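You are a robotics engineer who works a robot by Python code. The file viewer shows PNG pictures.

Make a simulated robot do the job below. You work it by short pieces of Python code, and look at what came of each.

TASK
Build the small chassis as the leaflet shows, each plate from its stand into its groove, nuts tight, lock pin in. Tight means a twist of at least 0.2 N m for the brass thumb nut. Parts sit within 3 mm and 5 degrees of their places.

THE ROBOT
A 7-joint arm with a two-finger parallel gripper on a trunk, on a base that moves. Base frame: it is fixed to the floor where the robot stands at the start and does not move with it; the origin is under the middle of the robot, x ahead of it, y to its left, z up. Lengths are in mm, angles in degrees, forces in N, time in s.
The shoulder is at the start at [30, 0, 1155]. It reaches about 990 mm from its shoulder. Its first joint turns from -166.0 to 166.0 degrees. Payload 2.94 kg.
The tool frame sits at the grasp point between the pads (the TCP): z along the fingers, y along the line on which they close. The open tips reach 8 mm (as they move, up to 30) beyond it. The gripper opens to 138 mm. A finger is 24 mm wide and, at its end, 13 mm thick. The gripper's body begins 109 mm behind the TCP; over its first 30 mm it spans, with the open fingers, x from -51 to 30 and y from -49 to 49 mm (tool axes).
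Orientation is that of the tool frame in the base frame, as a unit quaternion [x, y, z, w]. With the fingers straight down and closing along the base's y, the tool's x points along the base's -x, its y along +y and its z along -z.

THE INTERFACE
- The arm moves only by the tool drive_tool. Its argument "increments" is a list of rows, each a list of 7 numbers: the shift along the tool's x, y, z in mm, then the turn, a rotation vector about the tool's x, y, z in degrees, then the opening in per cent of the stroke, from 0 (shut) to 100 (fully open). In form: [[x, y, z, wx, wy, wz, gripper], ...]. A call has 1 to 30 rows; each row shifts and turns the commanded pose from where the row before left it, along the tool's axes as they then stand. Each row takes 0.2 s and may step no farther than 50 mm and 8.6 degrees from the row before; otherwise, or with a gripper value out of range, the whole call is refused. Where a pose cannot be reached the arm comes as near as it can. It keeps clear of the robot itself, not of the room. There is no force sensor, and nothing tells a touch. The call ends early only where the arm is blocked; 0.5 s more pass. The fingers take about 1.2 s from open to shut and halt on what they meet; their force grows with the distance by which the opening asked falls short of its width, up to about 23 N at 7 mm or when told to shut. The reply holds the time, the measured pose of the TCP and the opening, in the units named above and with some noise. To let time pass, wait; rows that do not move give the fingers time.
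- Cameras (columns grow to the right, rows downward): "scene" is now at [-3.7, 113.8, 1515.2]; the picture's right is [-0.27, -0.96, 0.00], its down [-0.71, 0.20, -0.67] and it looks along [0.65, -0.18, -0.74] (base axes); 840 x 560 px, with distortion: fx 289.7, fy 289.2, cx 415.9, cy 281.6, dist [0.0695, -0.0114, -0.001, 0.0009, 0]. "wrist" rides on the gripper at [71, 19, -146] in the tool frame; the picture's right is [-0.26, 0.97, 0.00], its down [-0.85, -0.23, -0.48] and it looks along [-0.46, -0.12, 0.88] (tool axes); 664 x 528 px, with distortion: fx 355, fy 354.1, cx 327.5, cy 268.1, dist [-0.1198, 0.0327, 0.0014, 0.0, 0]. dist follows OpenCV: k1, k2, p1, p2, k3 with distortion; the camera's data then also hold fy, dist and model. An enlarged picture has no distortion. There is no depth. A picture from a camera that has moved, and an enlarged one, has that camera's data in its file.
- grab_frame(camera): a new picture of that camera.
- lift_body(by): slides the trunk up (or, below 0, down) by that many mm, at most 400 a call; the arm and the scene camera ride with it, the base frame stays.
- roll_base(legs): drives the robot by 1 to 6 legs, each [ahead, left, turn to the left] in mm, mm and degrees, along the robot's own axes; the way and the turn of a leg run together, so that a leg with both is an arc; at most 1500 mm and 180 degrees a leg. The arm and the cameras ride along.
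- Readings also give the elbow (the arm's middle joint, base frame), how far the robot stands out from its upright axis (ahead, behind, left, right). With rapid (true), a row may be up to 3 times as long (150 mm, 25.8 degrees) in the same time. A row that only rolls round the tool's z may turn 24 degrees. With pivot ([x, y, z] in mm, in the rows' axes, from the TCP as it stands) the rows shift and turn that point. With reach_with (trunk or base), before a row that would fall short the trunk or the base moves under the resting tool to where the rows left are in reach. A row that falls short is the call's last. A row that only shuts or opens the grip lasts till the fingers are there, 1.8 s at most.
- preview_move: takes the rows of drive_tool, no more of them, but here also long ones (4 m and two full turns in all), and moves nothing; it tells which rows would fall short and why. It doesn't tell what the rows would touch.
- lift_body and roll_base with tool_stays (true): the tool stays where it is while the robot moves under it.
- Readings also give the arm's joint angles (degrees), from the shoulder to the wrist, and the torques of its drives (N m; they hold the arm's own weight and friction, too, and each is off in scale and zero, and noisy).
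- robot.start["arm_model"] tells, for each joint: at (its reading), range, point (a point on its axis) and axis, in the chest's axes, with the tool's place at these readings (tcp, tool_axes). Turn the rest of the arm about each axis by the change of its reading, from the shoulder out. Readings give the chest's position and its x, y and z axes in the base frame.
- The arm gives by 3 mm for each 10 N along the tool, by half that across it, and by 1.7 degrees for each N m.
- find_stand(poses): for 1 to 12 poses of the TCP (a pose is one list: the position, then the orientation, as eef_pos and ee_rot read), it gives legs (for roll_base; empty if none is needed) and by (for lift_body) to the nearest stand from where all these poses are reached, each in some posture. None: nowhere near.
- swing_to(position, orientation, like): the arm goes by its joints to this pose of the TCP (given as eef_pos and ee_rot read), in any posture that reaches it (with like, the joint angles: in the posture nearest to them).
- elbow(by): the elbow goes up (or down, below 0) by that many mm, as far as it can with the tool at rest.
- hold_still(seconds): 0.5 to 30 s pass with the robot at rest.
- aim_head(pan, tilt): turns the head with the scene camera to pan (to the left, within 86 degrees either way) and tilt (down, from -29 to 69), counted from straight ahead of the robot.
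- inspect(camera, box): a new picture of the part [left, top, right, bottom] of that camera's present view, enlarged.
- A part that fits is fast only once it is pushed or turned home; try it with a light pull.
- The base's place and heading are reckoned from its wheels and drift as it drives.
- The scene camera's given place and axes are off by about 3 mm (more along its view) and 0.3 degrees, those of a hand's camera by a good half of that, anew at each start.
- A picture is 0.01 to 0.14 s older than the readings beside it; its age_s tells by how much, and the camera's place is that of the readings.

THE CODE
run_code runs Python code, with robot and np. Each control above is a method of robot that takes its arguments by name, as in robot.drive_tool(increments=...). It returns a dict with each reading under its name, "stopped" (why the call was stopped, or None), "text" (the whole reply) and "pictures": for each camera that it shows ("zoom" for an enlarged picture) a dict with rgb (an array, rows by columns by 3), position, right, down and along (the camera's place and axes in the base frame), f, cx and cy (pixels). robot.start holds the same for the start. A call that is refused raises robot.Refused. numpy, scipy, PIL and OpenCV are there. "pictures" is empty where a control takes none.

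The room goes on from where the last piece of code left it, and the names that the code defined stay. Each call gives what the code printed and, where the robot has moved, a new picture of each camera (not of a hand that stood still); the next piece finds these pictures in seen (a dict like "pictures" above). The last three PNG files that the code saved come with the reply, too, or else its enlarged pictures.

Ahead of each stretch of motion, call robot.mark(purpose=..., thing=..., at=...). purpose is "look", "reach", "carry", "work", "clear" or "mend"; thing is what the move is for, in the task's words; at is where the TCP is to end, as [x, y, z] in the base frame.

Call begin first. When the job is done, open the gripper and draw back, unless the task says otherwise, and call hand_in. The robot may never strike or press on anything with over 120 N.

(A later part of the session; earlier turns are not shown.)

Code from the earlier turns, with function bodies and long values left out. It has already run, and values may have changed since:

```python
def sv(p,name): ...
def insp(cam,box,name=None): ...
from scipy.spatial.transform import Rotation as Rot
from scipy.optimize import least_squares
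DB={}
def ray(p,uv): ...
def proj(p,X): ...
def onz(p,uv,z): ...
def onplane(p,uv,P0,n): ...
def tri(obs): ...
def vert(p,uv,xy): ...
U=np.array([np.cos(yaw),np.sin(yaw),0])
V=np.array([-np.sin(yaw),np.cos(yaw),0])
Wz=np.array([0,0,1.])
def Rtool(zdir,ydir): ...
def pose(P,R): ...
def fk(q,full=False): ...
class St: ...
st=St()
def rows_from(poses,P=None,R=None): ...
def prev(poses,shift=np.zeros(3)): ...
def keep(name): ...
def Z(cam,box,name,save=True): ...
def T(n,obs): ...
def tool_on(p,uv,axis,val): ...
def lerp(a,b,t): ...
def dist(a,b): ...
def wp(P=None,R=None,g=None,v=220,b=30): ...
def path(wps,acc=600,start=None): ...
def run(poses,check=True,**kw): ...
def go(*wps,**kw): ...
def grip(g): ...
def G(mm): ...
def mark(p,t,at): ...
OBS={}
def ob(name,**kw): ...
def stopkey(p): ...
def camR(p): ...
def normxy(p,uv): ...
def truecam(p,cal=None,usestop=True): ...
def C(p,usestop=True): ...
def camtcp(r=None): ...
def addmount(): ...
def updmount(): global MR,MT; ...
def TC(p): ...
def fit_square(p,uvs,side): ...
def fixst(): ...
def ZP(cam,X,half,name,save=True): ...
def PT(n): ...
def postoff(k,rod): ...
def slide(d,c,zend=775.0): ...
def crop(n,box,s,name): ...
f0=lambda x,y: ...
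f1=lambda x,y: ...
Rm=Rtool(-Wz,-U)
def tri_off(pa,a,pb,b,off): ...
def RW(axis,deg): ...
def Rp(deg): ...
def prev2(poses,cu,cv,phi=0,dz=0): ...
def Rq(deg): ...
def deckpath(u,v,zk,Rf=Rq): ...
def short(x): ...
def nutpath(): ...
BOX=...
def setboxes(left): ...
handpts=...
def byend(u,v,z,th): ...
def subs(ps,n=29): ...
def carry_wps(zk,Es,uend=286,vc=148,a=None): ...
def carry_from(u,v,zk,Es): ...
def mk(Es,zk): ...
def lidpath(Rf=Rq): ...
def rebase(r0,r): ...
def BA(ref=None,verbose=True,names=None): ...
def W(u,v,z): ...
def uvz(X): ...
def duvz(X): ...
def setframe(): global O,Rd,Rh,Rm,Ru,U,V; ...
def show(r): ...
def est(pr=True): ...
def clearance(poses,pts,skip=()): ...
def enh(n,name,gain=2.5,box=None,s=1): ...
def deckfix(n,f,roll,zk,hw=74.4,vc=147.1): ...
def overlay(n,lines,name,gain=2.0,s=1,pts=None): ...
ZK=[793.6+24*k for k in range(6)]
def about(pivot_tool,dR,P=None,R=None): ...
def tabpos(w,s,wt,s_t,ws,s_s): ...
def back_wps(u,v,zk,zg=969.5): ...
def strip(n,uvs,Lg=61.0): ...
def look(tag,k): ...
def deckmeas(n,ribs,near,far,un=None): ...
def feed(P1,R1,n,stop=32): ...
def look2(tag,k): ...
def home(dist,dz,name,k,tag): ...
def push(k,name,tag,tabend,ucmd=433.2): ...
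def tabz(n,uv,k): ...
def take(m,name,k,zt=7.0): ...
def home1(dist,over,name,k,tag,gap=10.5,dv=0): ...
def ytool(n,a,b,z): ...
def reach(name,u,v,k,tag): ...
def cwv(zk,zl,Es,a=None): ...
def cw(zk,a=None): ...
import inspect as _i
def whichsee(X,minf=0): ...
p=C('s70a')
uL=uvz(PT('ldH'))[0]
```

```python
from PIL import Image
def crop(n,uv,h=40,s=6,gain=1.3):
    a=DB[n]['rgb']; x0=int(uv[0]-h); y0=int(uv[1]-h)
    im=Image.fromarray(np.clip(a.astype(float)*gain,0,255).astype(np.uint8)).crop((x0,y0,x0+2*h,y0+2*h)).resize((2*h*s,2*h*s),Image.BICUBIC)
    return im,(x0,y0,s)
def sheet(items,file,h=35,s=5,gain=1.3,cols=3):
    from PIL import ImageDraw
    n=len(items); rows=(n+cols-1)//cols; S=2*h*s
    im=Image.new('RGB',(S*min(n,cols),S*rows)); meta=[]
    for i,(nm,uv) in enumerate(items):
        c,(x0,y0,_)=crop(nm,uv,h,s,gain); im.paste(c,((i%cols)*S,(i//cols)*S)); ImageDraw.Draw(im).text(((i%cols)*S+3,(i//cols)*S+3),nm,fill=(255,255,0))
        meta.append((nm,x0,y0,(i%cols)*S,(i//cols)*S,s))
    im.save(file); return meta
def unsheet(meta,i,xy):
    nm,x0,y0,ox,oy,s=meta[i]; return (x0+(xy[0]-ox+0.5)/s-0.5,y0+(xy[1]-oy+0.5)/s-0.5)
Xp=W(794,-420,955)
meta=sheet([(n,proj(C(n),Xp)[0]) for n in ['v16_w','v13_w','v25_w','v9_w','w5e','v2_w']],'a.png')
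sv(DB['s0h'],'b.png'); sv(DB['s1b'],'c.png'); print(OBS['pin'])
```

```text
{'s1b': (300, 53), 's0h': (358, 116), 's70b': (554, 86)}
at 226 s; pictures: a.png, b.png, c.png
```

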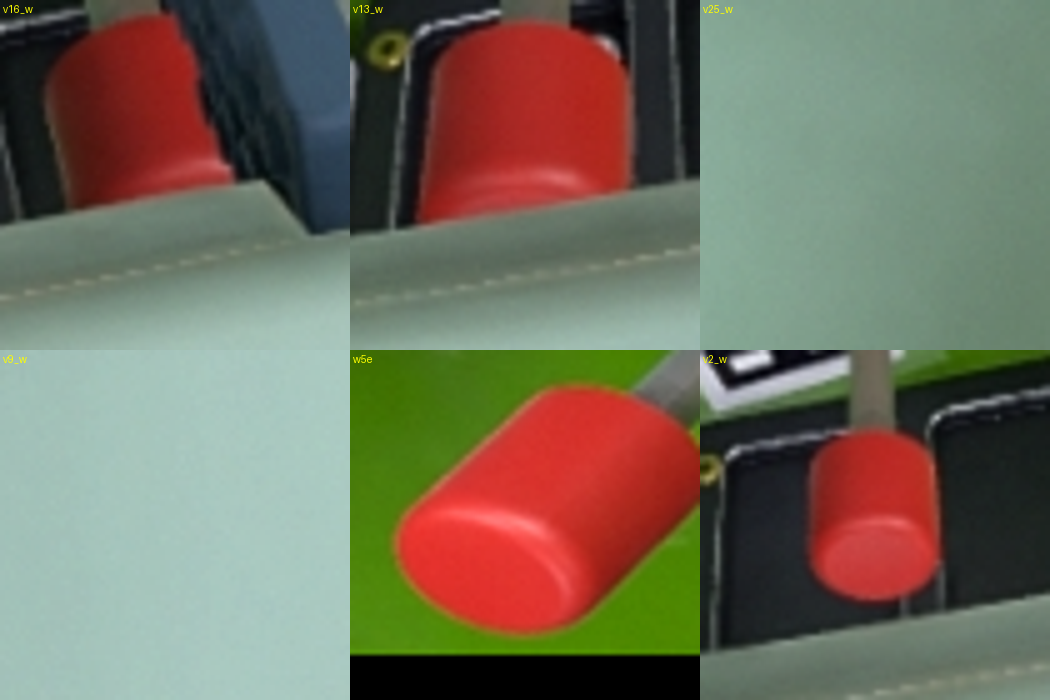

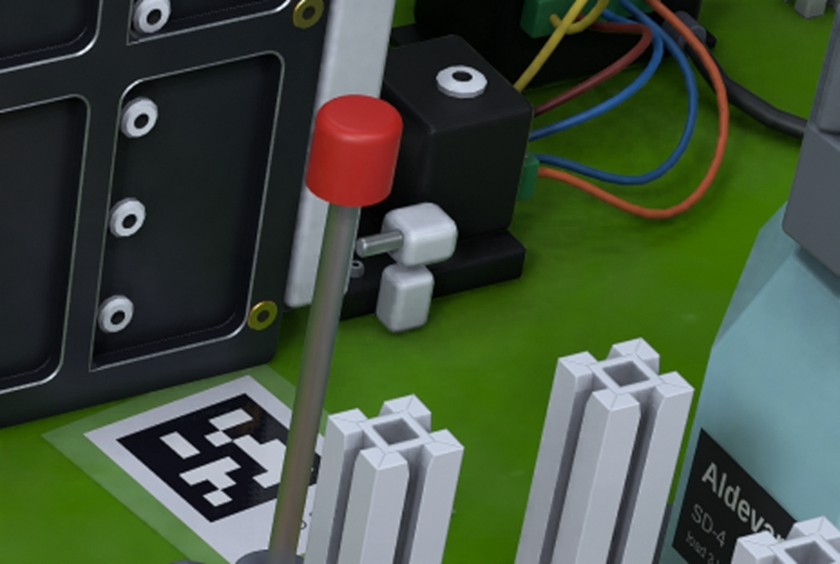

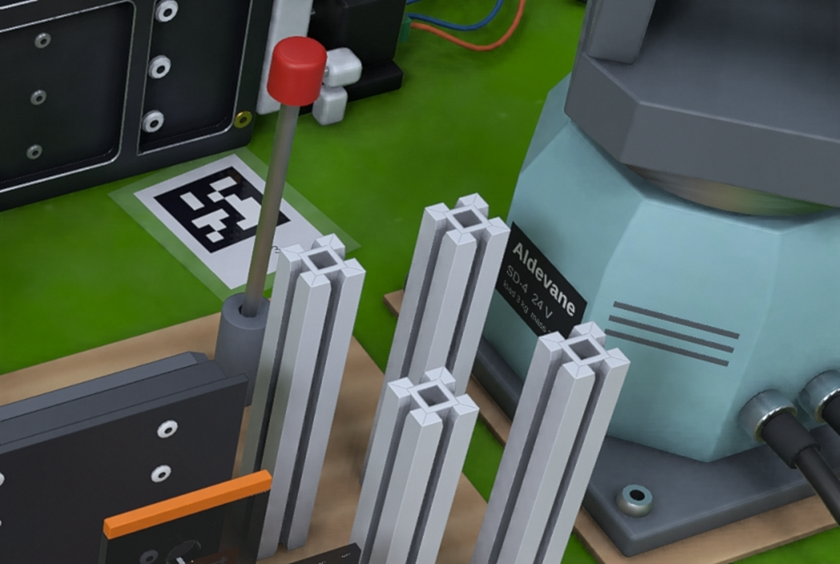

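```python
ob('pin',w5e=unsheet(meta,4,(484,577)),v2_w=unsheet(meta,5,(876,563)))
ob('pinhold',s70b=(327,433),s1b=(251,310))
BA(verbose=['pin'])
p=C('s70b'); print('holder top onz', uvz(onz(p,(327,433),812)).round(1), 'holder foot', uvz(onz(p,(265,535),769)).round(1))
p=C('s70a')
for nm,uv,uL in [('UL',(228,124),810),('UR',(675,235),810),('LL',(188,396),806),('LR',(581,502),806),('H',(458,130),810)]: print(nm,uvz(onplane(p,uv,W(uL,0,0),U)).round(1))
print(BOX)
print(robot.start['arm_model'])
print({k:v for k,v in st.r.items() if k not in('pictures','text')})
```

```text
cost 186 wrist [-0.243  0.728 -0.299 -0.1   -0.108  0.062] big []
pin [ 794.5 -420.6  960.9]
pinhold [ 793.  -417.7  821.5]
holder top onz [ 803.1 -420.7  812. ] holder foot [ 797.3 -419.2  769. ]
UL [810.  -54.1 931.2]
UR [ 810.  -231.2  929.5]
LL [806.  -55.2 784.4]
LR [ 806.  -230.9  784.1]
H [ 810.  -142.4  953.6]
{'chassis': ([496, 47, 760], [672, 247, 954]), 'tabs': ([460, 116, 780], [500, 178, 890.6]), 'lid': ([800, -245, 760], [812, -40, 976]), 'leaflet': ([790, -30, 760], [950, 400, 1000]), 'pin': ([776, -428, 760], [798, -406, 965]), 'table': ([394, -900, 700], [1700, 800, 763])}
{'at': [5.87, -2.75, -47.99, 124.49, -2.43, 57.37, -52.51], 'range': [[-164.0, 164.0], [-84.0, 118.0], [-147.0, 147.0], [2.0, 147.0], [-164.0, 164.0], [-115.0, 115.0], [-172.0, 172.0]], 'point': [[30.0, 0.0, -140.0], [30.0, 0.0, 0.0], [24.8, 0.5, 107.9], [32.9, -25.9, 360.7], [100.4, -116.2, 329.1], [222.4, -275.2, 200.8], [222.4, -275.3, 130.8]], 'axis': [[0.0, 0.0, -1.0], [0.1022, 0.9948, 0.0], [-0.0478, 0.0049, 0.9988], [0.8066, 0.59, 0.0357], [0.5126, -0.6683, -0.5391], [0.7935, 0.6086, 0.0], [0.0001, -0.0001, -1.0]], 'slides': [False, False, False, False, False, False, False], 'tcp': [222.4, -275.3, -71.2], 'tool_axes':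 [[-1.0, 0.0001, -0.0001], [0.0001, 1.0, -0.0001], [0.0001, -0.0001, -1.0]]}
{'stopped': None, 't': 225.8, 'eef_pos': [422.3, 202.8, 909.8], 'ee_rot': [-0.534, 0.457, -0.466, 0.537], 'finger_gap': 9.9, 'joint angles': [116.5, -84.8, 142.0, 118.1, -64.9, 48.0, 89.8], 'joint torques': [0.32, 10.36, -5.33, 3.09, 0.26, 1.83, -0.28], 'elbow': [-66.2, 99.8, 1176.8], "joints allow a turn about the tool's z of": [80.0, -260.0], 'trunk travel left (down, up)': [-381.0, 72.0], 'robot x, y, heading': [167.3, -197.0, 71.2], 'stands out': [486.0, 283.0, 390.0, 283.0], 'chest position': [164.8, -197.7, 1166.8], 'chest axes': [[0.3179, 0.9481, 0.0001], [-0.9481, 0.3179, -0.0002], [-0.0002, -0.0001, 1.0]], 'head pan, tilt': [-41.9, 52.1]}
at 226 s; pictures: none, as the robot has not moved
```

```python
Z('scene',[500,80,710,270],'s70d'); fixst()
ps=path([wp(W(412,146.3,913),v=100,b=12),wp(W(385,125,985),Rq(66),G(24),b=60),wp(W(560,-20,1060),Rq(25),b=70),wp(W(810,-142.4,1050),Rm,b=45),wp(W(810,-142.4,970),v=110)])
print(len(ps),clearance(ps[3:-4],handpts)); print(prev(subs(ps)))
```

```text
21 {'chassis': (39.1, 4), 'lid': (42.9, 13)}
would fall short: row 14, 15, 16, 17, 18, 19, 20, 21 (row 14: joint 1 at its end (1 is at the shoulder); short by 42.0 mm and 4.0 degrees; another posture of the arm reaches the last pose; with reach_with the robot looks for a place from which the rows are in reach)
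at 226 s; pictures: scene, wrist, s70d.png
```

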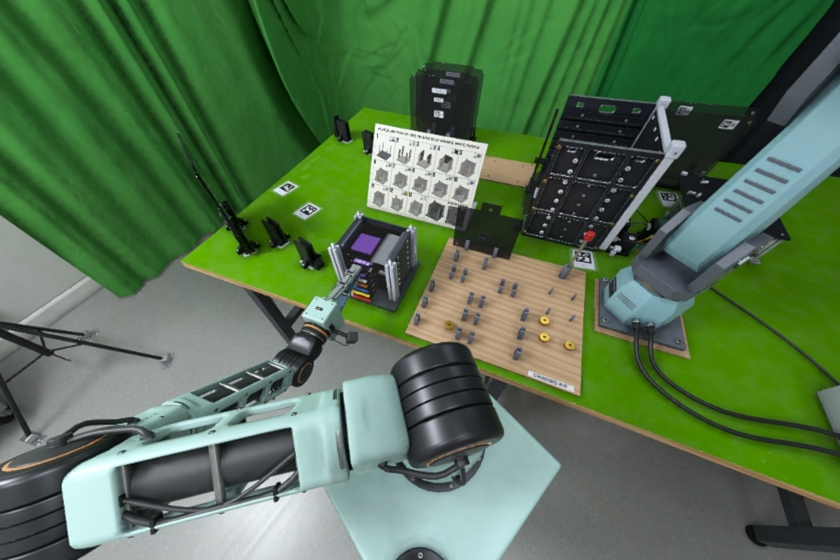

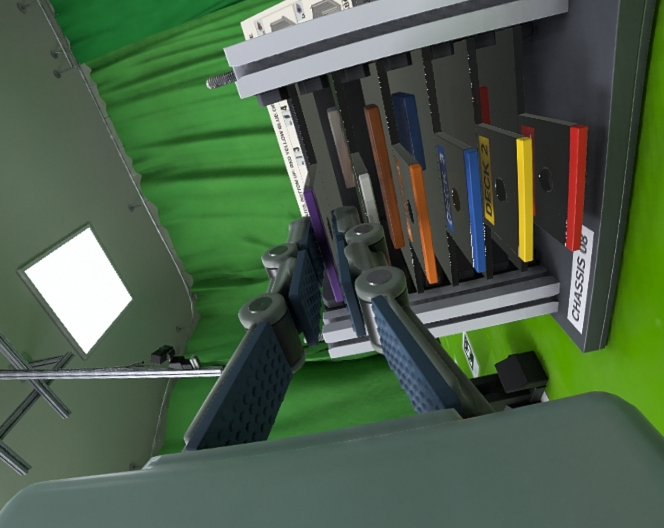

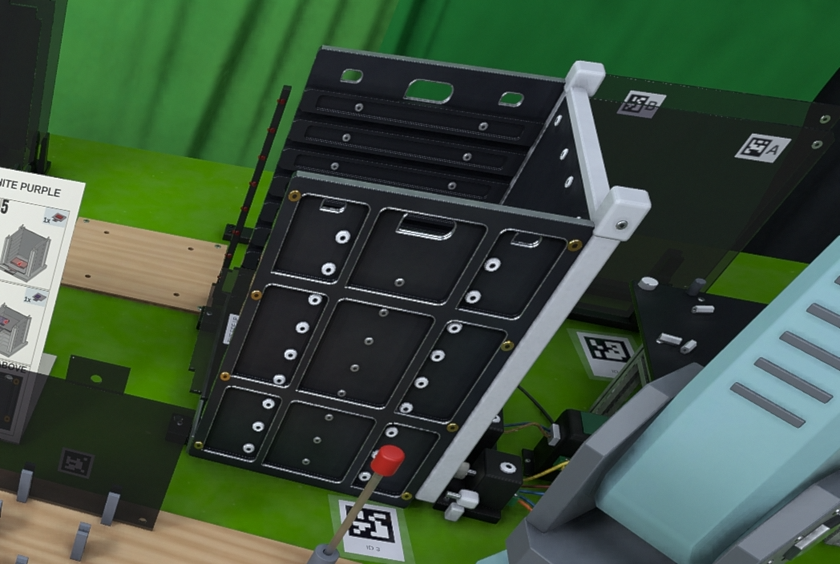

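```python
p=C('s70d')
for nm,b,t in [('L',(190,452),(297,173)),('R',(425,500),(625,190))]:
    X=onz(p,b,763); print(nm,uvz(X).round(0), uvz(onplane(p,t,X,U)).round(0))
import itertools
def trial(ws):
    ps=path(ws); t=prev(subs(ps)); return ps,t
for mid in [[(W(400,160,1000),60),(W(470,110,1150),15),(W(600,-60,1150),0)],
            [(W(385,125,985),66),(W(450,0,1050),25),(W(500,-140,1060),0)],
            [(W(385,125,985),66),(W(480,60,1120),20),(W(600,-60,1120),0)],
            [(W(400,146,985),66),(W(600,150,1060),25),(W(720,0,1080),0)],
            [(W(385,125,985),66),(W(420,40,1040),0),(W(520,-100,1060),0)],
            ]:
    ws=[wp(W(412,146.3,913),v=100,b=12)]+[wp(P,Rq(a),G(24),b=60) for P,a in mid]+[wp(W(810,-142.4,1050),Rm,b=45),wp(W(810,-142.4,970),v=110)]
    ps,t=trial(ws); print(len(ps),t[:200])
```

```text
L [ 965. -265.  763.] [ 965. -266. 1114.]
R [ 983. -538.  763.] [ 983. -526. 1138.]
26 would fall short: row 17, 18, 19, 20, 21, 22, 23, 24, 25 (row 17: joint 1 at its end (1 is at the shoulder); short by 37.0 mm and 2.0 degrees; another posture of the arm reaches the last pose; with re
25 would fall short: row 9, 10, 11, 12, 13 (row 9: joint 4 at its end (1 is at the shoulder); short by 31.0 mm and 8.0 degrees; another posture of the arm reaches the last pose; with reach_with the robot
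24 every row is in reach
23 would fall short: row 14, 15, 16, 17, 18, 19, 20, 21, 22, 23 (row 14: joint 1 at its end (1 is at the shoulder); short by 42.0 mm and 5.0 degrees; another posture of the arm reaches the last pose; wit
28 would fall short: row 19, 20, 21, 22, 23, 24, 25, 26, 27, 28 (row 19: joint 1 at its end (1 is at the shoulder); short by 41.0 mm and 0.0 degrees; another posture of the arm reaches the last pose; wit
at 226 s; pictures: scene, wrist
```

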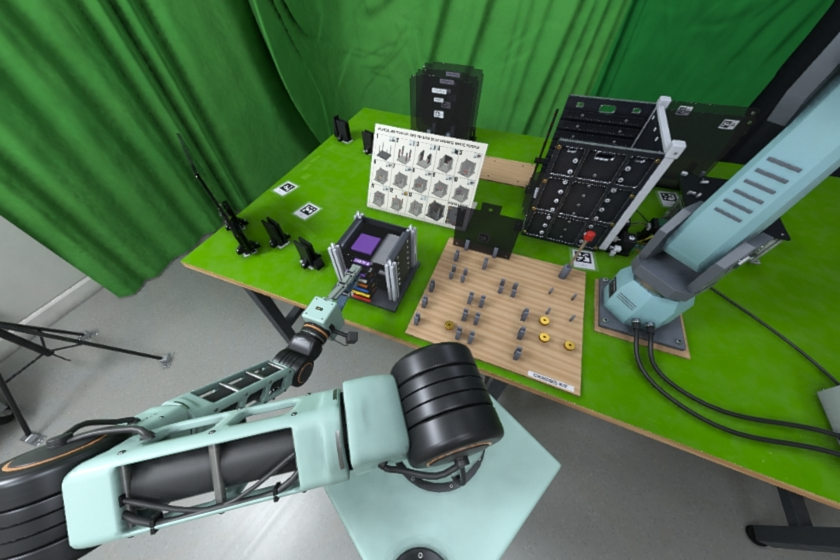

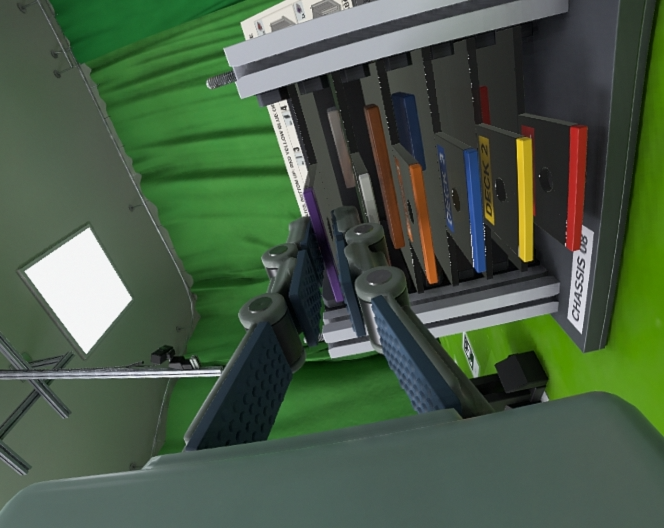

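```python
res_={}
for du,dv,dz in itertools.product([-25,0,25],[-25,0,25],[-30,0,30]):
    mid=[(W(385,125,985),66),(W(480+du,60+dv,1120+dz),20),(W(600+du,-60+dv,1120+dz),0)]
    ws=[wp(W(412,146.3,913),v=100,b=12)]+[wp(P,Rq(a),G(24),b=60) for P,a in mid]+[wp(W(810,-142.4,1050),Rm,b=45),wp(W(810,-142.4,970),v=110)]
    ps,t=trial(ws); print(du,dv,dz,len(ps),t[:20],t[t.find('('):t.find('(')+30] if '(' in t else '')
```

```text
-25 -25 -30 24 every row is in reac 
-25 -25 0 25 every row is in reac 
-25 -25 30 25 every row is in reac 
-25 0 -30 24 every row is in reac 
-25 0 0 25 every row is in reac 
-25 0 30 25 every row is in reac 
-25 25 -30 25 would fall short: ro (row 16: joint 1 at its end (1
-25 25 0 25 every row is in reac 
-25 25 30 25 every row is in reac 
0 -25 -30 24 every row is in reac 
0 -25 0 24 every row is in reac 
0 -25 30 24 every row is in reac 
0 0 -30 24 would fall short: ro (row 15: joint 1 at its end (1
0 0 0 24 every row is in reac 
0 0 30 25 every row is in reac 
0 25 -30 24 would fall short: ro (row 15: joint 1 at its end (1
0 25 0 24 would fall short: ro (row 15: joint 1 at its end (1
0 25 30 25 every row is in reac 
25 -25 -30 23 would fall short: ro (row 15: joint 1 at its end (1
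25 -25 0 24 every row is in reac 
25 -25 30 24 every row is in reac 
25 0 -30 24 would fall short: ro (row 15: joint 1 at its end (1
25 0 0 24 every row is in reac 
25 0 30 24 every row is in reac 
25 25 -30 24 would fall short: ro (row 15: joint 1 at its end (1
25 25 0 24 would fall short: ro (row 15: joint 1 at its end (1
25 25 30 24 would fall short: ro (row 15: joint 1 at its end (1
at 226 s; pictures: scene, wrist
```

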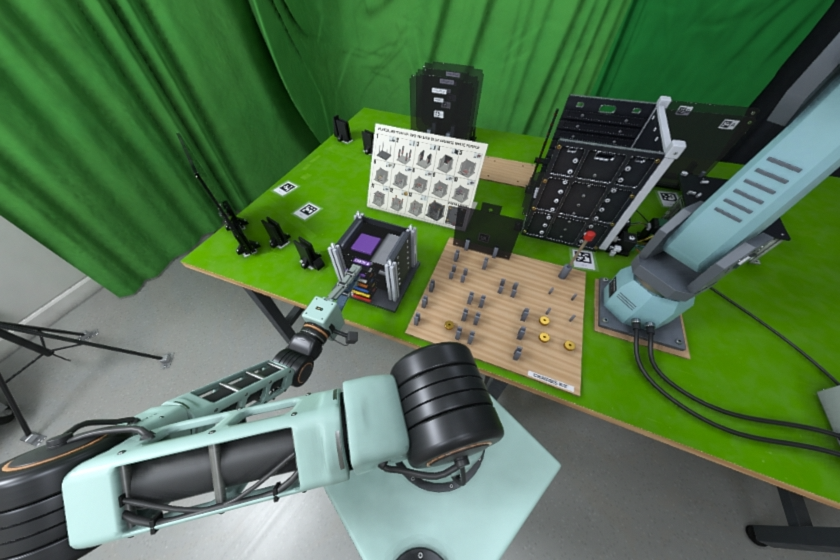

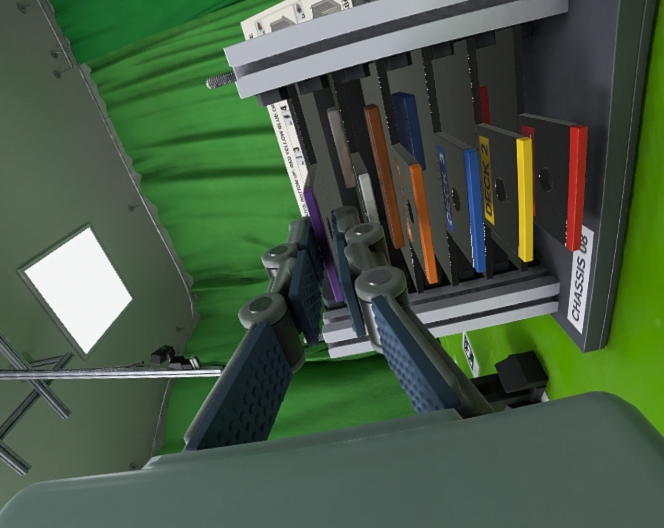

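```python
mark('clear','purple plate',W(417,146.5,913.5))
go(wp(st.P-6*U+1.0*Wz,v=60,b=3),wp(st.P-36*U+1.2*Wz,v=80)); est()
ZP('scene',W(480,147,ZK[5]),27,'s71b',False); fixst(); enh('s71b','s71b.png',2)
```

```text
3 rows
t 226.9 stopped None | uvz [419.  146.4 911.7] err [ 1.6 -0.  -2.1] roterr [-0.05  0.07 -0.39] gap 10.1
  q [113.2 -82.5 144.5 118.3 -60.6  51.2  86.8] tq [ 0.81  9.85 -5.63  2.77  0.09  2.57 -0.28]
  offsets cam [ 2.4  0.3 -1.8] eef [ 1.6 -0.  -2.1] fk [ 1.9  0.1 -4.8]
at 227 s; pictures: scene, wrist, s71b.png
```

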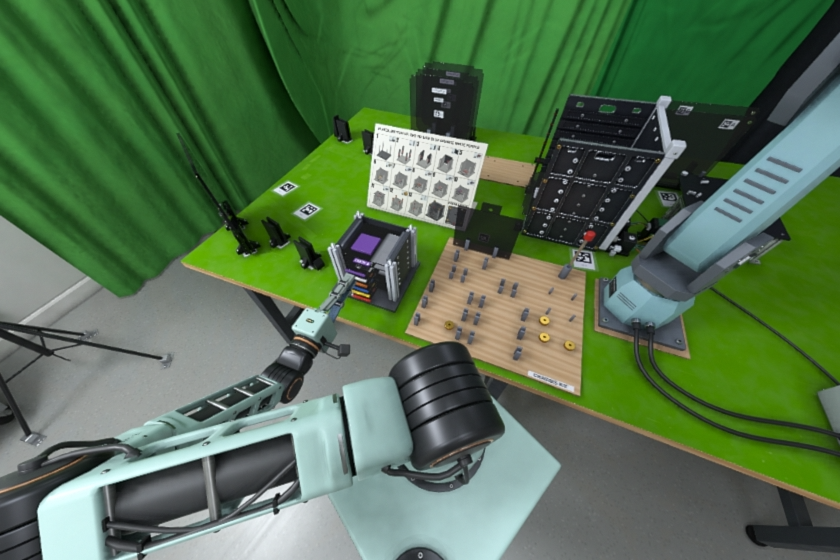

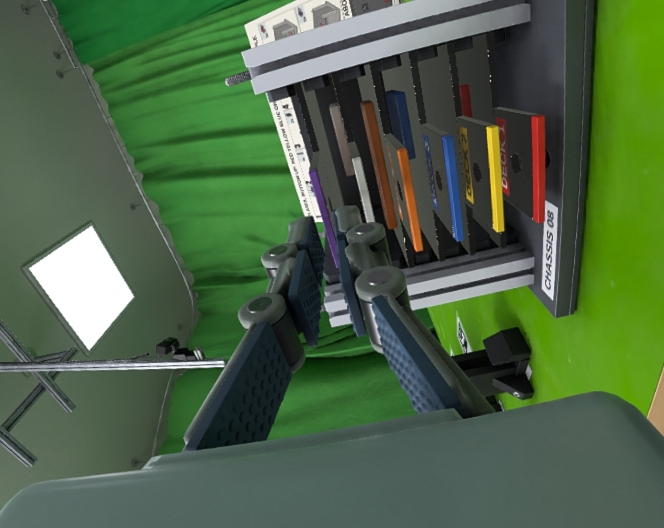

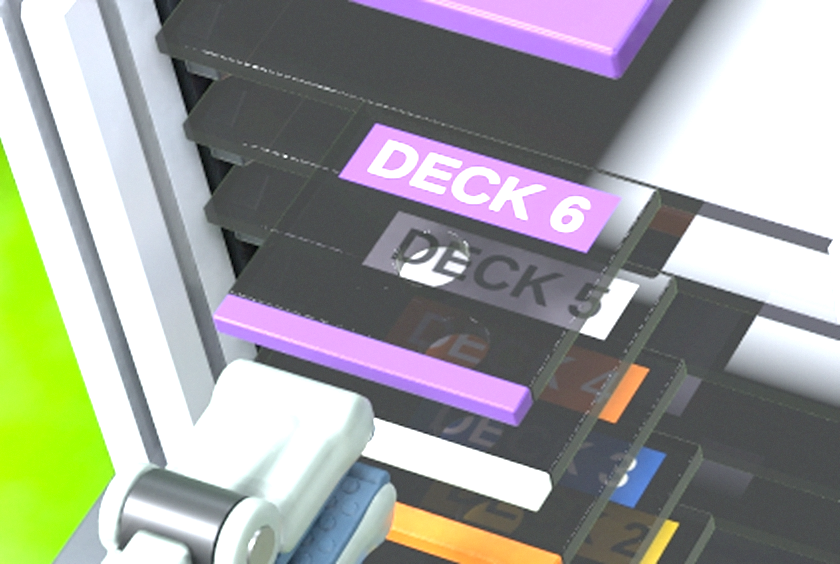

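```python
BOX['tabs']=([460,116,780],[500,178,915]); BOX['rack']=([960,-545,760],[1300,-255,1140]); BOX['lid']=([803,-245,760],[813,-40,976]); BOX['pin']=([783,-432,760],[806,-409,962])
ws=[wp(W(385,125,985),Rq(66),G(24),b=60),wp(W(455,35,1120),Rq(20),b=60),wp(W(575,-85,1120),Rm,b=60),wp(W(810,-142.4,1055),Rm,b=45),wp(W(810,-142.4,986),v=110)]
ps=path(ws); print(len(ps),clearance(ps[1:-4],handpts)); print(prev(subs(ps)))
mark('reach','lid',W(810,-142.4,984))
run(ps); est(); addmount(); updmount(); Z('wrist',[280,175,380,320],'w72c'); fixst()
```

```text
23 {'tabs': (25.2, 0)}
every row is in reach
t 232.0 stopped None | uvz [ 809.2 -147.1  981.3] err [-0.8 -4.7 -4.7] roterr [ 0.09  0.08 -0.14] gap 23.6
  q [ 85.5  71.1  70.1  55.3 -63.1  85.3 -60.9] tq [  0.72 -16.09   4.91  -2.8    0.14   0.02  -0.12]
  offsets cam [-1.4 -2.7 -5. ] eef [-0.8 -4.7 -4.7] fk [-2.9 -4.2 -4.2]
at 232 s; pictures: scene, wrist, w72c.png
```

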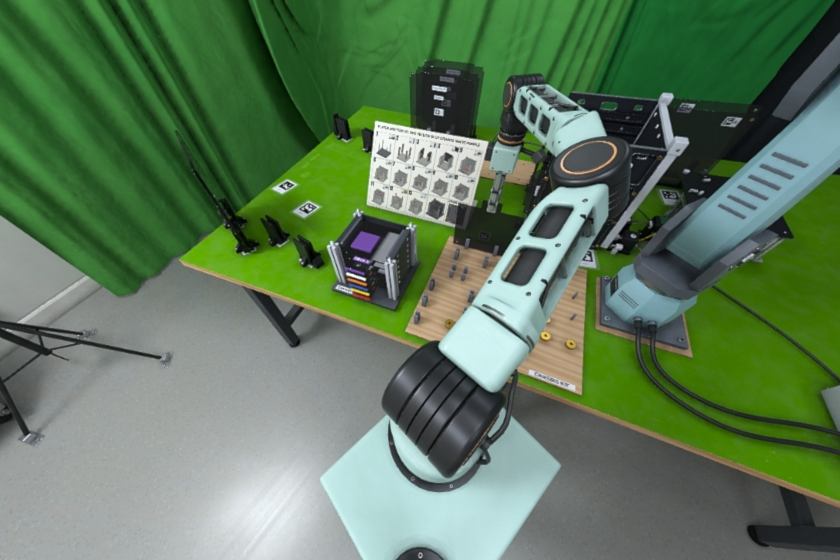

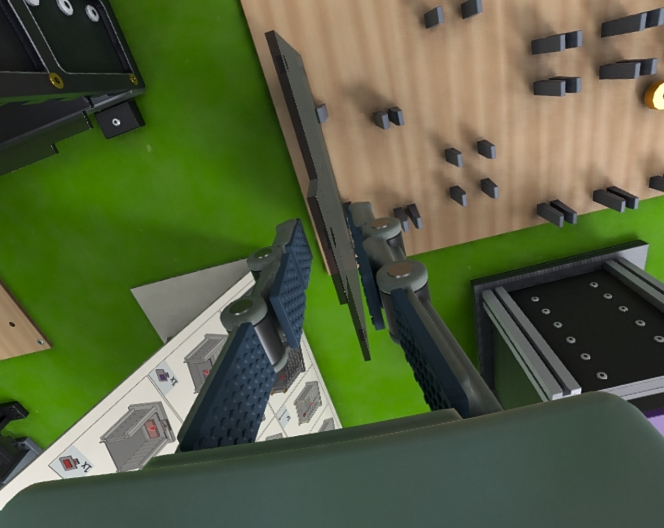

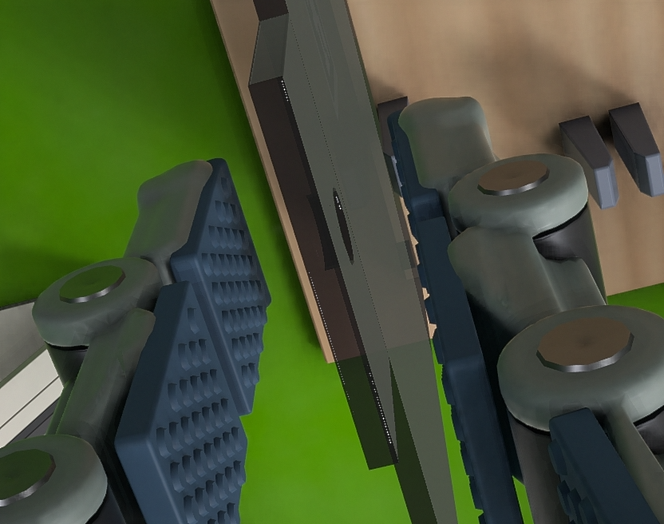

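```python
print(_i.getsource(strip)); print('elbow',uvz(np.array(st.r['elbow'])).round(0), st.r['chest position'])
try: print(strip('w72c',[(248,84),(282,76),(394,464),(368,469)],60.0))
except Exception as e: print(e)
ZP('scene',W(810,-142,965),22,'s72a'); fixst(); enh('s72a','s72a.png',2)
```

```text
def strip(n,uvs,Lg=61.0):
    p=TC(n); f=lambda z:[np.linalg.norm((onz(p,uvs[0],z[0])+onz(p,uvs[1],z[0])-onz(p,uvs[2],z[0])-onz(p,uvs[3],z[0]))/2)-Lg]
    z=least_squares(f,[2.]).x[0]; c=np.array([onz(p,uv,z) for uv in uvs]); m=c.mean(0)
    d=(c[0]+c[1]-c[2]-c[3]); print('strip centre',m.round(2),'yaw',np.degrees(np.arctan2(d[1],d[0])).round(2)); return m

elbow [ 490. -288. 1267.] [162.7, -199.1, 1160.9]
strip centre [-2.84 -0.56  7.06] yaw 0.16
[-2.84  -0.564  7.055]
at 232 s; pictures: s72a.png
```

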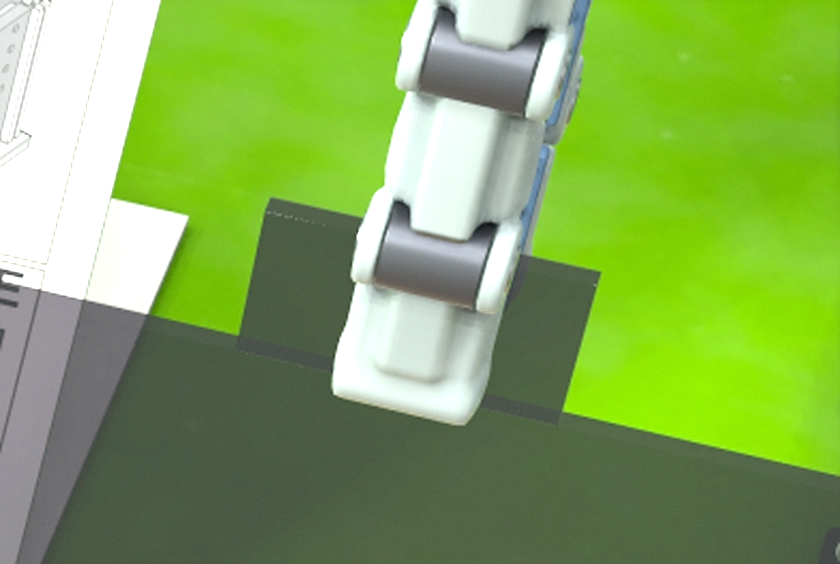

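```python
lidpts=np.array([[x,y,z] for x in np.linspace(-102,102,9) for y in(-2,2) for z in np.linspace(37,214,8)])
m=np.array([-2.84,-0.56,7.06])
Pg=st.P+st.R@np.array([m[0]+0.3,m[1]+0.3,0]); a=uvz(Pg)
Ph,Rh=about([0,0,15],RW(V,-3.0)@RW(Wz,0.3),W(458.0,147.5,972),Rq(90))
def lidpath(mids):
    return path([wp(W(a[0],a[1],1030),v=110,b=10)]+[wp(W(*p),Rq(t),b=b) for p,t,b in mids]+[wp(Ph,Rh,v=70)],start=(Pg,st.R,0.))
BOX2=dict(BOX)
for mids in [[((a[0]-15,a[1],1085),0,40),((620,-40,1110),45,70),((458,147,1030),93,35)],
             [((a[0]-15,a[1],1085),0,40),((600,20,1120),45,70),((458,147,1030),93,35)],
             [((a[0]-15,a[1],1085),0,40),((560,100,1140),45,70),((458,147,1030),93,35)]]:
    ps=lidpath(mids); print(len(ps),clearance(ps[4:],lidpts,('lid',)),clearance(ps,handpts,('lid',))); print(prev(subs(ps)))
```

```text
19 {'chassis': (17.2, 14), 'leaflet': (0.0, 0)} {'chassis': (7.7, 18), 'tabs': (32.2, 18)}
every row is in reach
19 {'chassis': (17.2, 14), 'leaflet': (0.0, 0)} {'chassis': (7.7, 18), 'tabs': (32.2, 18)}
every row is in reach
21 {'chassis': (17.2, 16), 'leaflet': (4.2, 0)} {'chassis': (7.7, 20), 'tabs': (32.2, 20)}
every row is in reach
at 232 s; pictures: scene, wrist
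```

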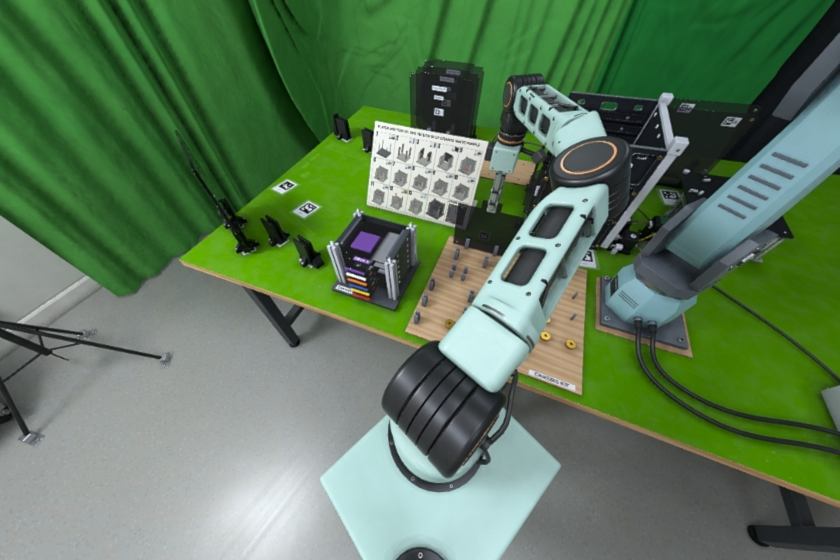

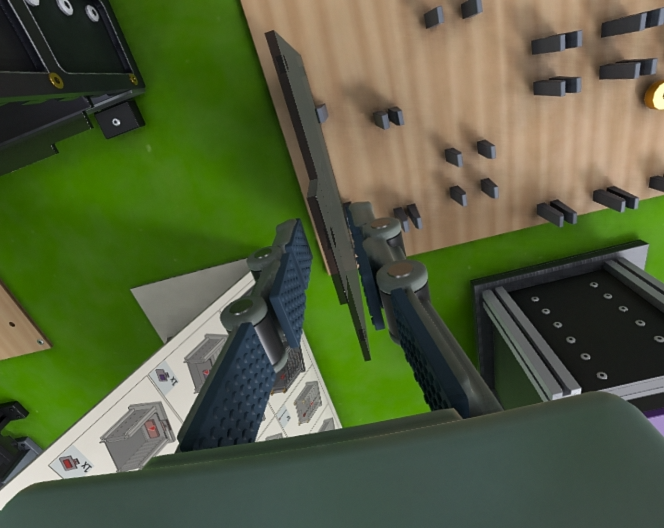

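```python
keep('v72'); fixst()
p=C('v72_s'); print('leaflet BR',uvz(onz(p,(469,226),765)).round(0),'BL',uvz(onz(p,(367,205),765)).round(0))
print('from s70a',uvz(onz(C('s70a'),(257,300),765)).round(0), uvz(onz(C('s70a'),(354,67),764)).round(0), 'w28b',uvz(onz(C('w28b'),(373,70),765)).round(0))
for mids in [[((a[0]-10,a[1],1075),0,35),((660,-125,1110),20,70),((520,20,1110),58,70),((458,147,1030),93,35)],
             [((a[0]-10,a[1],1075),0,35),((640,-110,1120),22,80),((500,60,1120),62,70),((458,147,1030),93,35)]]:
    ps=lidpath(mids); print(len(ps),[clearance([q],lidpts,('lid',)) for q in ps]); print(prev(subs(ps)))
```

```text
leaflet BR [925. -70. 765.] BL [896. 355. 765.]
from s70a [900. -63. 765.] [1092.  -62.  764.] w28b [900. -61. 765.]
20 [{'leaflet': (7.9, 0), 'table': (20.2, 0)}, {'leaflet': (7.9, 0), 'table': (41.4, 0)}, {'leaflet': (7.9, 0)}, {'leaflet': (5.8, 0)}, {'leaflet': (16.3, 0)}, {'leaflet': (34.8, 0)}, {}, {}, {'chassis': (33.2, 0)}, {'chassis': (34.9, 0)}, {'chassis': (41.4, 0)}, {}, {}, {}, {}, {}, {}, {'chassis': (40.1, 0)}, {'chassis': (26.6, 0)}, {'chassis': (17.2, 0)}]
would fall short: row 12, 13 (row 12: joint 4 at its end (1 is at the shoulder); short by 18.0 mm and 4.0 degrees; another posture of the arm reaches the last pose; with reach_with the robot looks for a place from which the rows are in reach)
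20 [{'leaflet': (7.9, 0), 'table': (20.5, 0)}, {'leaflet': (7.9, 0), 'table': (42.1, 0)}, {'leaflet': (7.9, 0)}, {'leaflet': (3.8, 0)}, {'leaflet': (18.4, 0)}, {'leaflet': (38.3, 0)}, {}, {'chassis': (40.9, 0)}, {'chassis': (30.8, 0)}, {'chassis': (35.1, 0)}, {'chassis': (43.8, 0)}, {}, {}, {}, {}, {}, {}, {'chassis': (40.6, 0)}, {'chassis': (26.8, 0)}, {'chassis': (17.2, 0)}]
every row is in reach
at 232 s; pictures: scene, wrist
```

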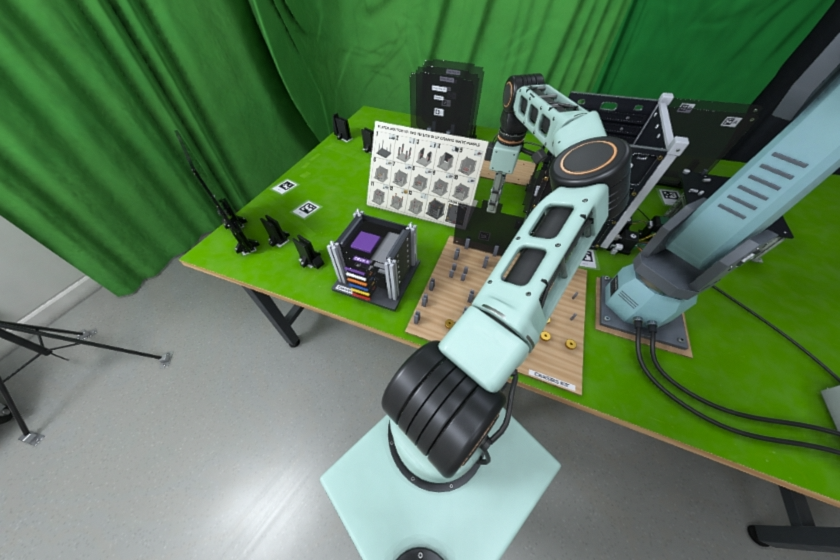

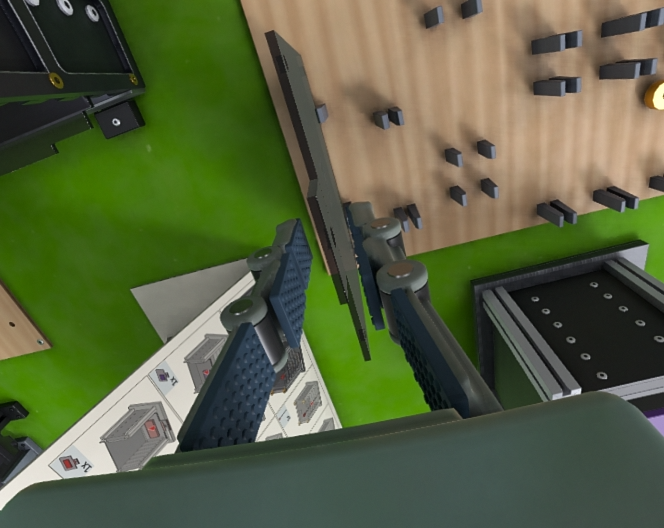

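```python
BOX['leaflet']=([893,-66,760],[1100,370,1060])
ps=lidpath([((a[0]-12,a[1],1085),0,40),((610,-10,1115),45,70),((458,147,1030),93,35)])
print(len(ps),clearance(ps[3:],lidpts,('lid',)),clearance(ps,handpts,('lid',))); t=prev(subs(ps)); print(t)
assert 'every' in t
run([(Pg,st.R,G(14)),(Pg,st.R,0.)],check=False)
mark('carry','lid',W(458.4,147.1,939))
run(ps); est(); addmount(); updmount()
ZP('scene',W(570,147,960),62,'s73a'); Z('wrist',[230,20,420,290],'w73a'); fixst(); enh('s73a','s73a.png',1.6); enh('w73a','w73a.png',1.6)
```

```text
19 {'chassis': (17.2, 15)} {'chassis': (7.7, 18), 'tabs': (32.2, 18)}
every row is in reach
t 232.7 stopped None | uvz [ 808.5 -143.5  983.4] err [-1.7 -3.6 -2.6] roterr [ 0.08 -0.09 -0.14] gap 4.3
  q [ 85.3  71.   70.1  55.2 -63.   85.3 -60.8] tq [  0.29 -15.86   4.89  -2.96   0.18   0.14  -0.21]
t 237.2 stopped None | uvz [460.7 145.9 969.4] err [ 2.7 -1.5 -1.8] roterr [ 0.24  0.52 -0.33] gap 4.3
  q [  -3.4   62.8   17.2  124.  -103.9  108.7   91.9] tq [  0.73 -12.54   0.07   0.31   0.18   3.36  -0.27]
  offsets cam [ 3.4 -1.2 -0.6] eef [ 2.7 -1.5 -1.8] fk [ 3.1 -1.4 -2.6]
at 237 s; pictures: scene, wrist, s73a.png, w73a.png
```

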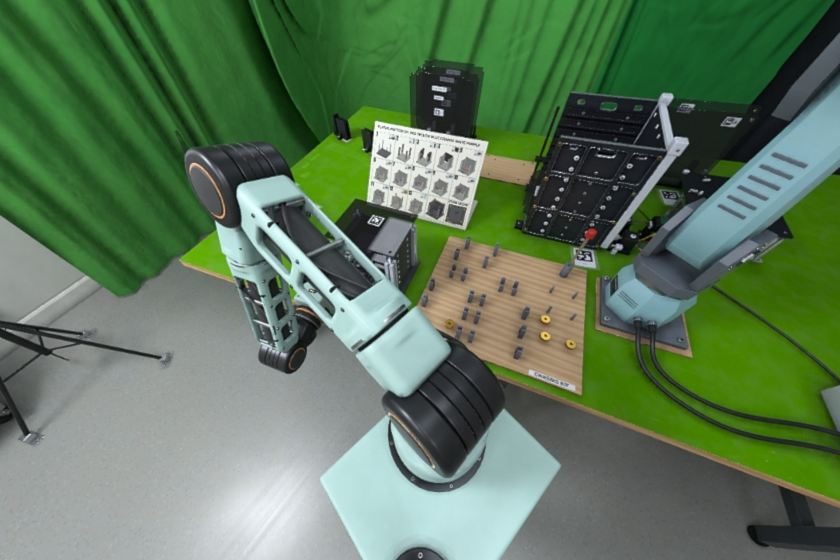

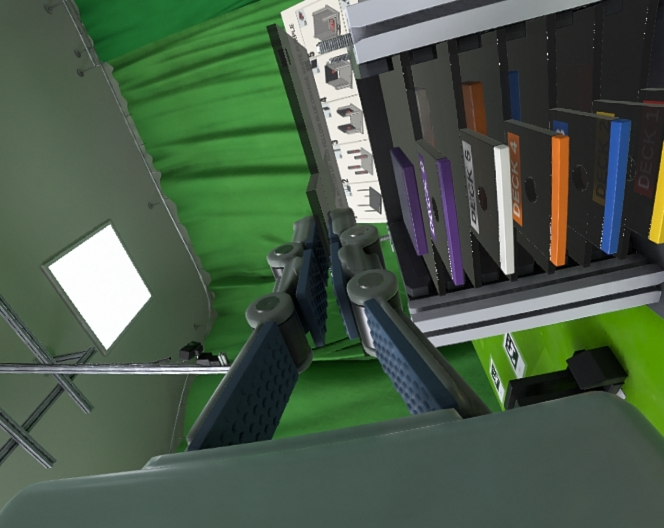

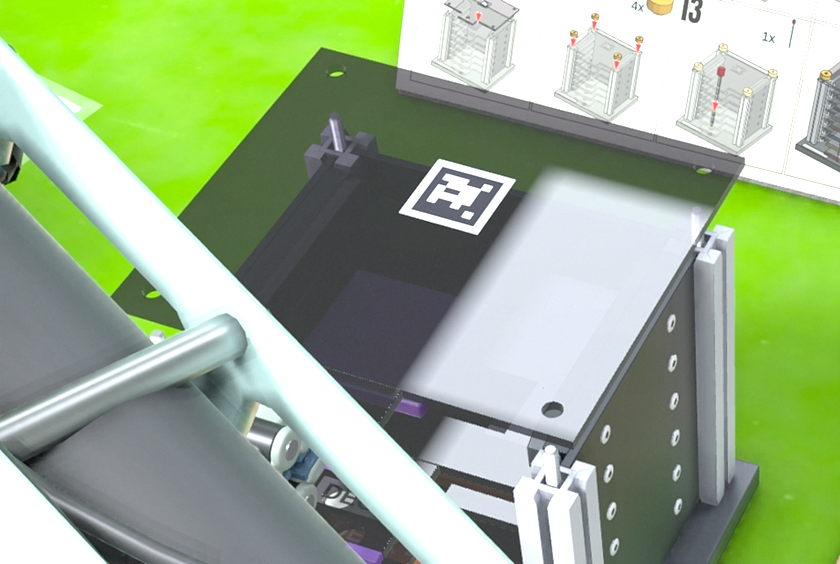

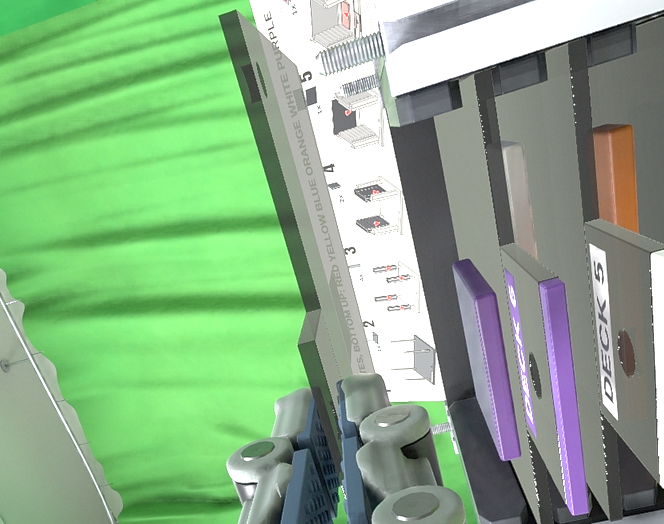

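```python
TIPS=dict(FL=(509.0,235.3,953.8),FR=(508.8,58.8,953.8),BL=(659.0,235.4,953.8),BR=(659.0,59.0,953.8))
def four(tag,z=962,half=11):
    ims=[]
    for k,(u,v,_) in TIPS.items():
        ZP('scene',W(u,v,z),half,'s%s%s'%(tag,k),False)
    fixst()
    im=Image.new('RGB',(1260,846))
    for i,k in enumerate(['BL','BR','FL','FR']):
        a_=DB['s%s%s'%(tag,k)]['rgb'].astype(float); a_=np.clip(255*(a_/255)**0.7*1.1,0,255).astype(np.uint8)
        im.paste(Image.fromarray(a_).resize((630,423),Image.LANCZOS),((i%2)*630,(i//2)*423))
    im.save('four.png')
def unfour(k,xy):
    i=['BL','BR','FL','FR'].index(k); return ((xy[0]-(i%2)*630+0.5)/0.75-0.5,(xy[1]-(i//2)*423+0.5)/0.75-0.5)
four('73'); print(DB['s73FL']['rgb'].shape)
Z('wrist',[255,15,365,100],'w73b',False); fixst(); enh('w73b','w73b.png',1.5)
```

```text
(564, 840, 3)
at 237 s; pictures: four.png, w73b.png
```

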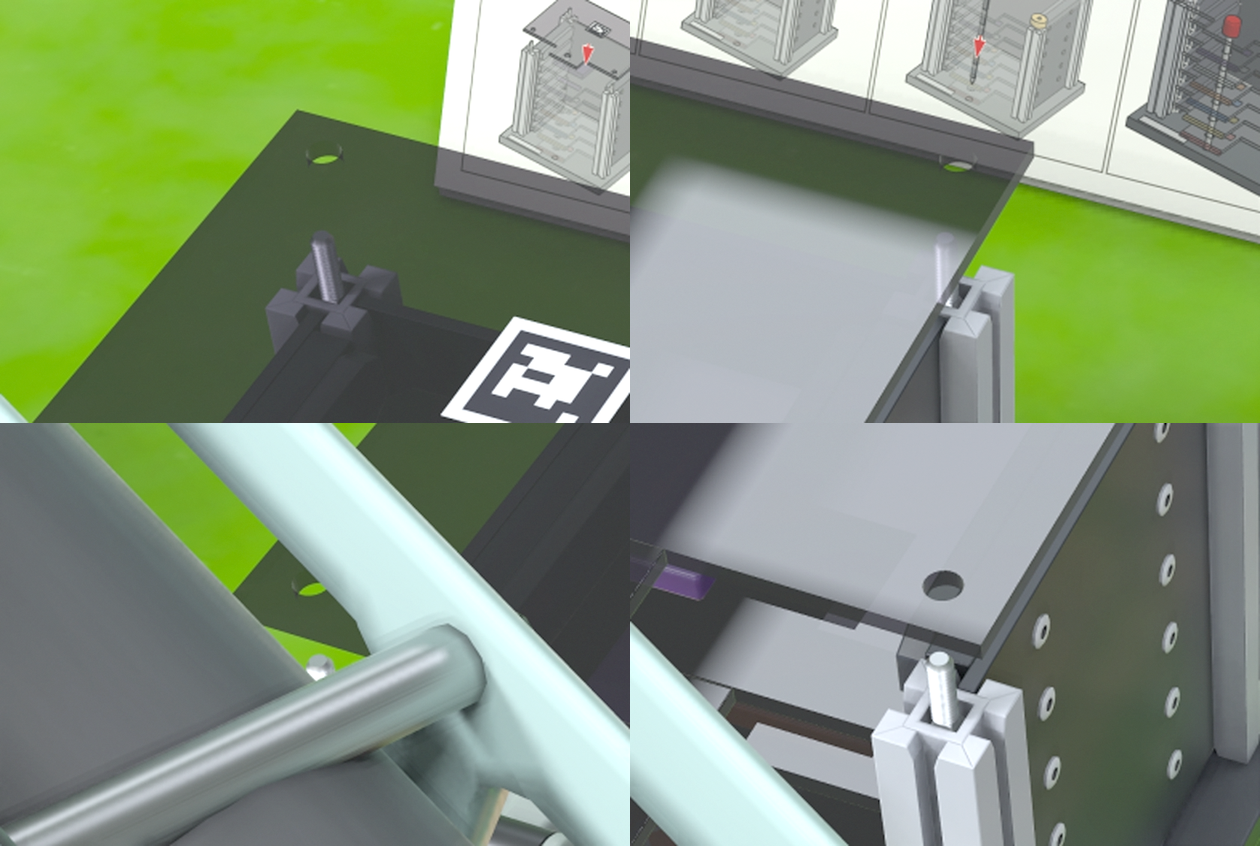

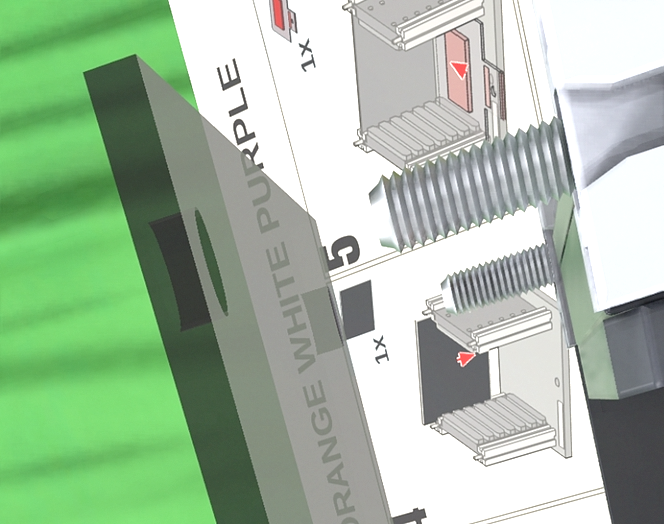

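```python
HL=dict(FL=(-75,88.2),FR=(-75,-88.2),BL=(75,88.2),BR=(75,-88.2))
def lidfit(obs,x0=(584,147,970,0,0,0)):
    "obs: (pic, hole key, dz of picked point from lid mid-plane, hole uv, tip uv or None)"
    L=[]
    for n,k,dz,h,t in obs:
        c=C(n,False); off=np.zeros(2) if t is None else np.array(t)-proj(c,W(*TIPS[k]))[0]
        d=(W(*TIPS[k])-c['position'])@c['along']
        L.append((c,k,dz,np.array(h)-off,d/c['f'],off))
    print('tip offsets mm',[(l[1],(l[5]*l[4]).round(1).tolist()) for l in L])
    def holes(x,k,dz): return np.array(x[:3])+Rot.from_rotvec(np.radians(x[3:])).as_matrix()@np.array([*HL[k],dz])
    def res(x): return np.concatenate([(proj(c,W(*holes(x,k,dz)))[0]-h)*s for c,k,dz,h,s,_ in L]+[[x[3]*0.1]])
    s=least_squares(res,x0); x=s.x
    print('lid',x.round(2),'res',s.fun.round(2))
    for k in HL: print(k,(holes(x,k,-2)-np.array(TIPS[k])).round(1))
    return x
o=[('s73'+k,k,0,unfour(k,h),unfour(k,t)) for k,h,t in [('BL',(324,159),(322,237)),('BR',(958,166),(945,237)),('FL',(311,590),(319,663)),('FR',(944,591),(939,659))]]
o+=[('w73b','FR',-2,(212,263),(376,214)),('w73b','BR',0,(322,321),(445,295))]
x=lidfit(o)
```

```text
tip offsets mm [('BL', [-0.0, -0.0]), ('BR', [-0.4, -0.8]), ('FL', [-0.2, 0.2]), ('FR', [-0.6, -0.6]), ('FR', [-0.5, 0.2]), ('BR', [-0.5, -0.1])]
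lid [587.55 145.69 972.82   0.39  -0.81  -0.37] res [-0.05 -0.04 -0.32 -0.19  0.45 -0.08 -0.23  0.26 -0.24 -0.04  0.18 -0.09  0.04]
FL [ 4.2 -0.9 16.6]
FR [ 3.2 -0.8 15.4]
BL [ 4.1 -2.  18.7]
BR [ 3.  -2.  17.5]
at 237 s; pictures: none, as the robot has not moved
```

```python
def lidfix(x,zc):
    rv=x[3]*U+x[4]*V+x[5]*Wz; dR=Rot.from_rotvec(-np.radians(rv)).as_matrix()
    c=W(*x[:3]); return W(583.95,147.1,zc)+dR@(st.P-c), dR@st.R
P1,R1=lidfix(x,959.3)
go(wp(P1,R1,v=35)); est()
four('74',955); Z('wrist',[265,15,375,100],'w74b',False); fixst(); enh('w74b','w74b.png',1.5)
```

```text
3 rows
t 238.2 stopped None | uvz [455.8 146.5 957.9] err [ 1.4 -1.5 -1.6] roterr [ 0.42  0.29 -0.14] gap 4.3
  q [  -8.6   63.4   12.8  123.5 -101.5  104.5   94. ] tq [  0.46 -11.81  -0.52  -0.01   0.35   3.35  -0.21]
  offsets cam [ 0.6 -1.6 -1.1] eef [ 1.4 -1.5 -1.6] fk [ 1.4 -1.2 -2.4]
at 238 s; pictures: scene, wrist, four.png, w74b.png
```

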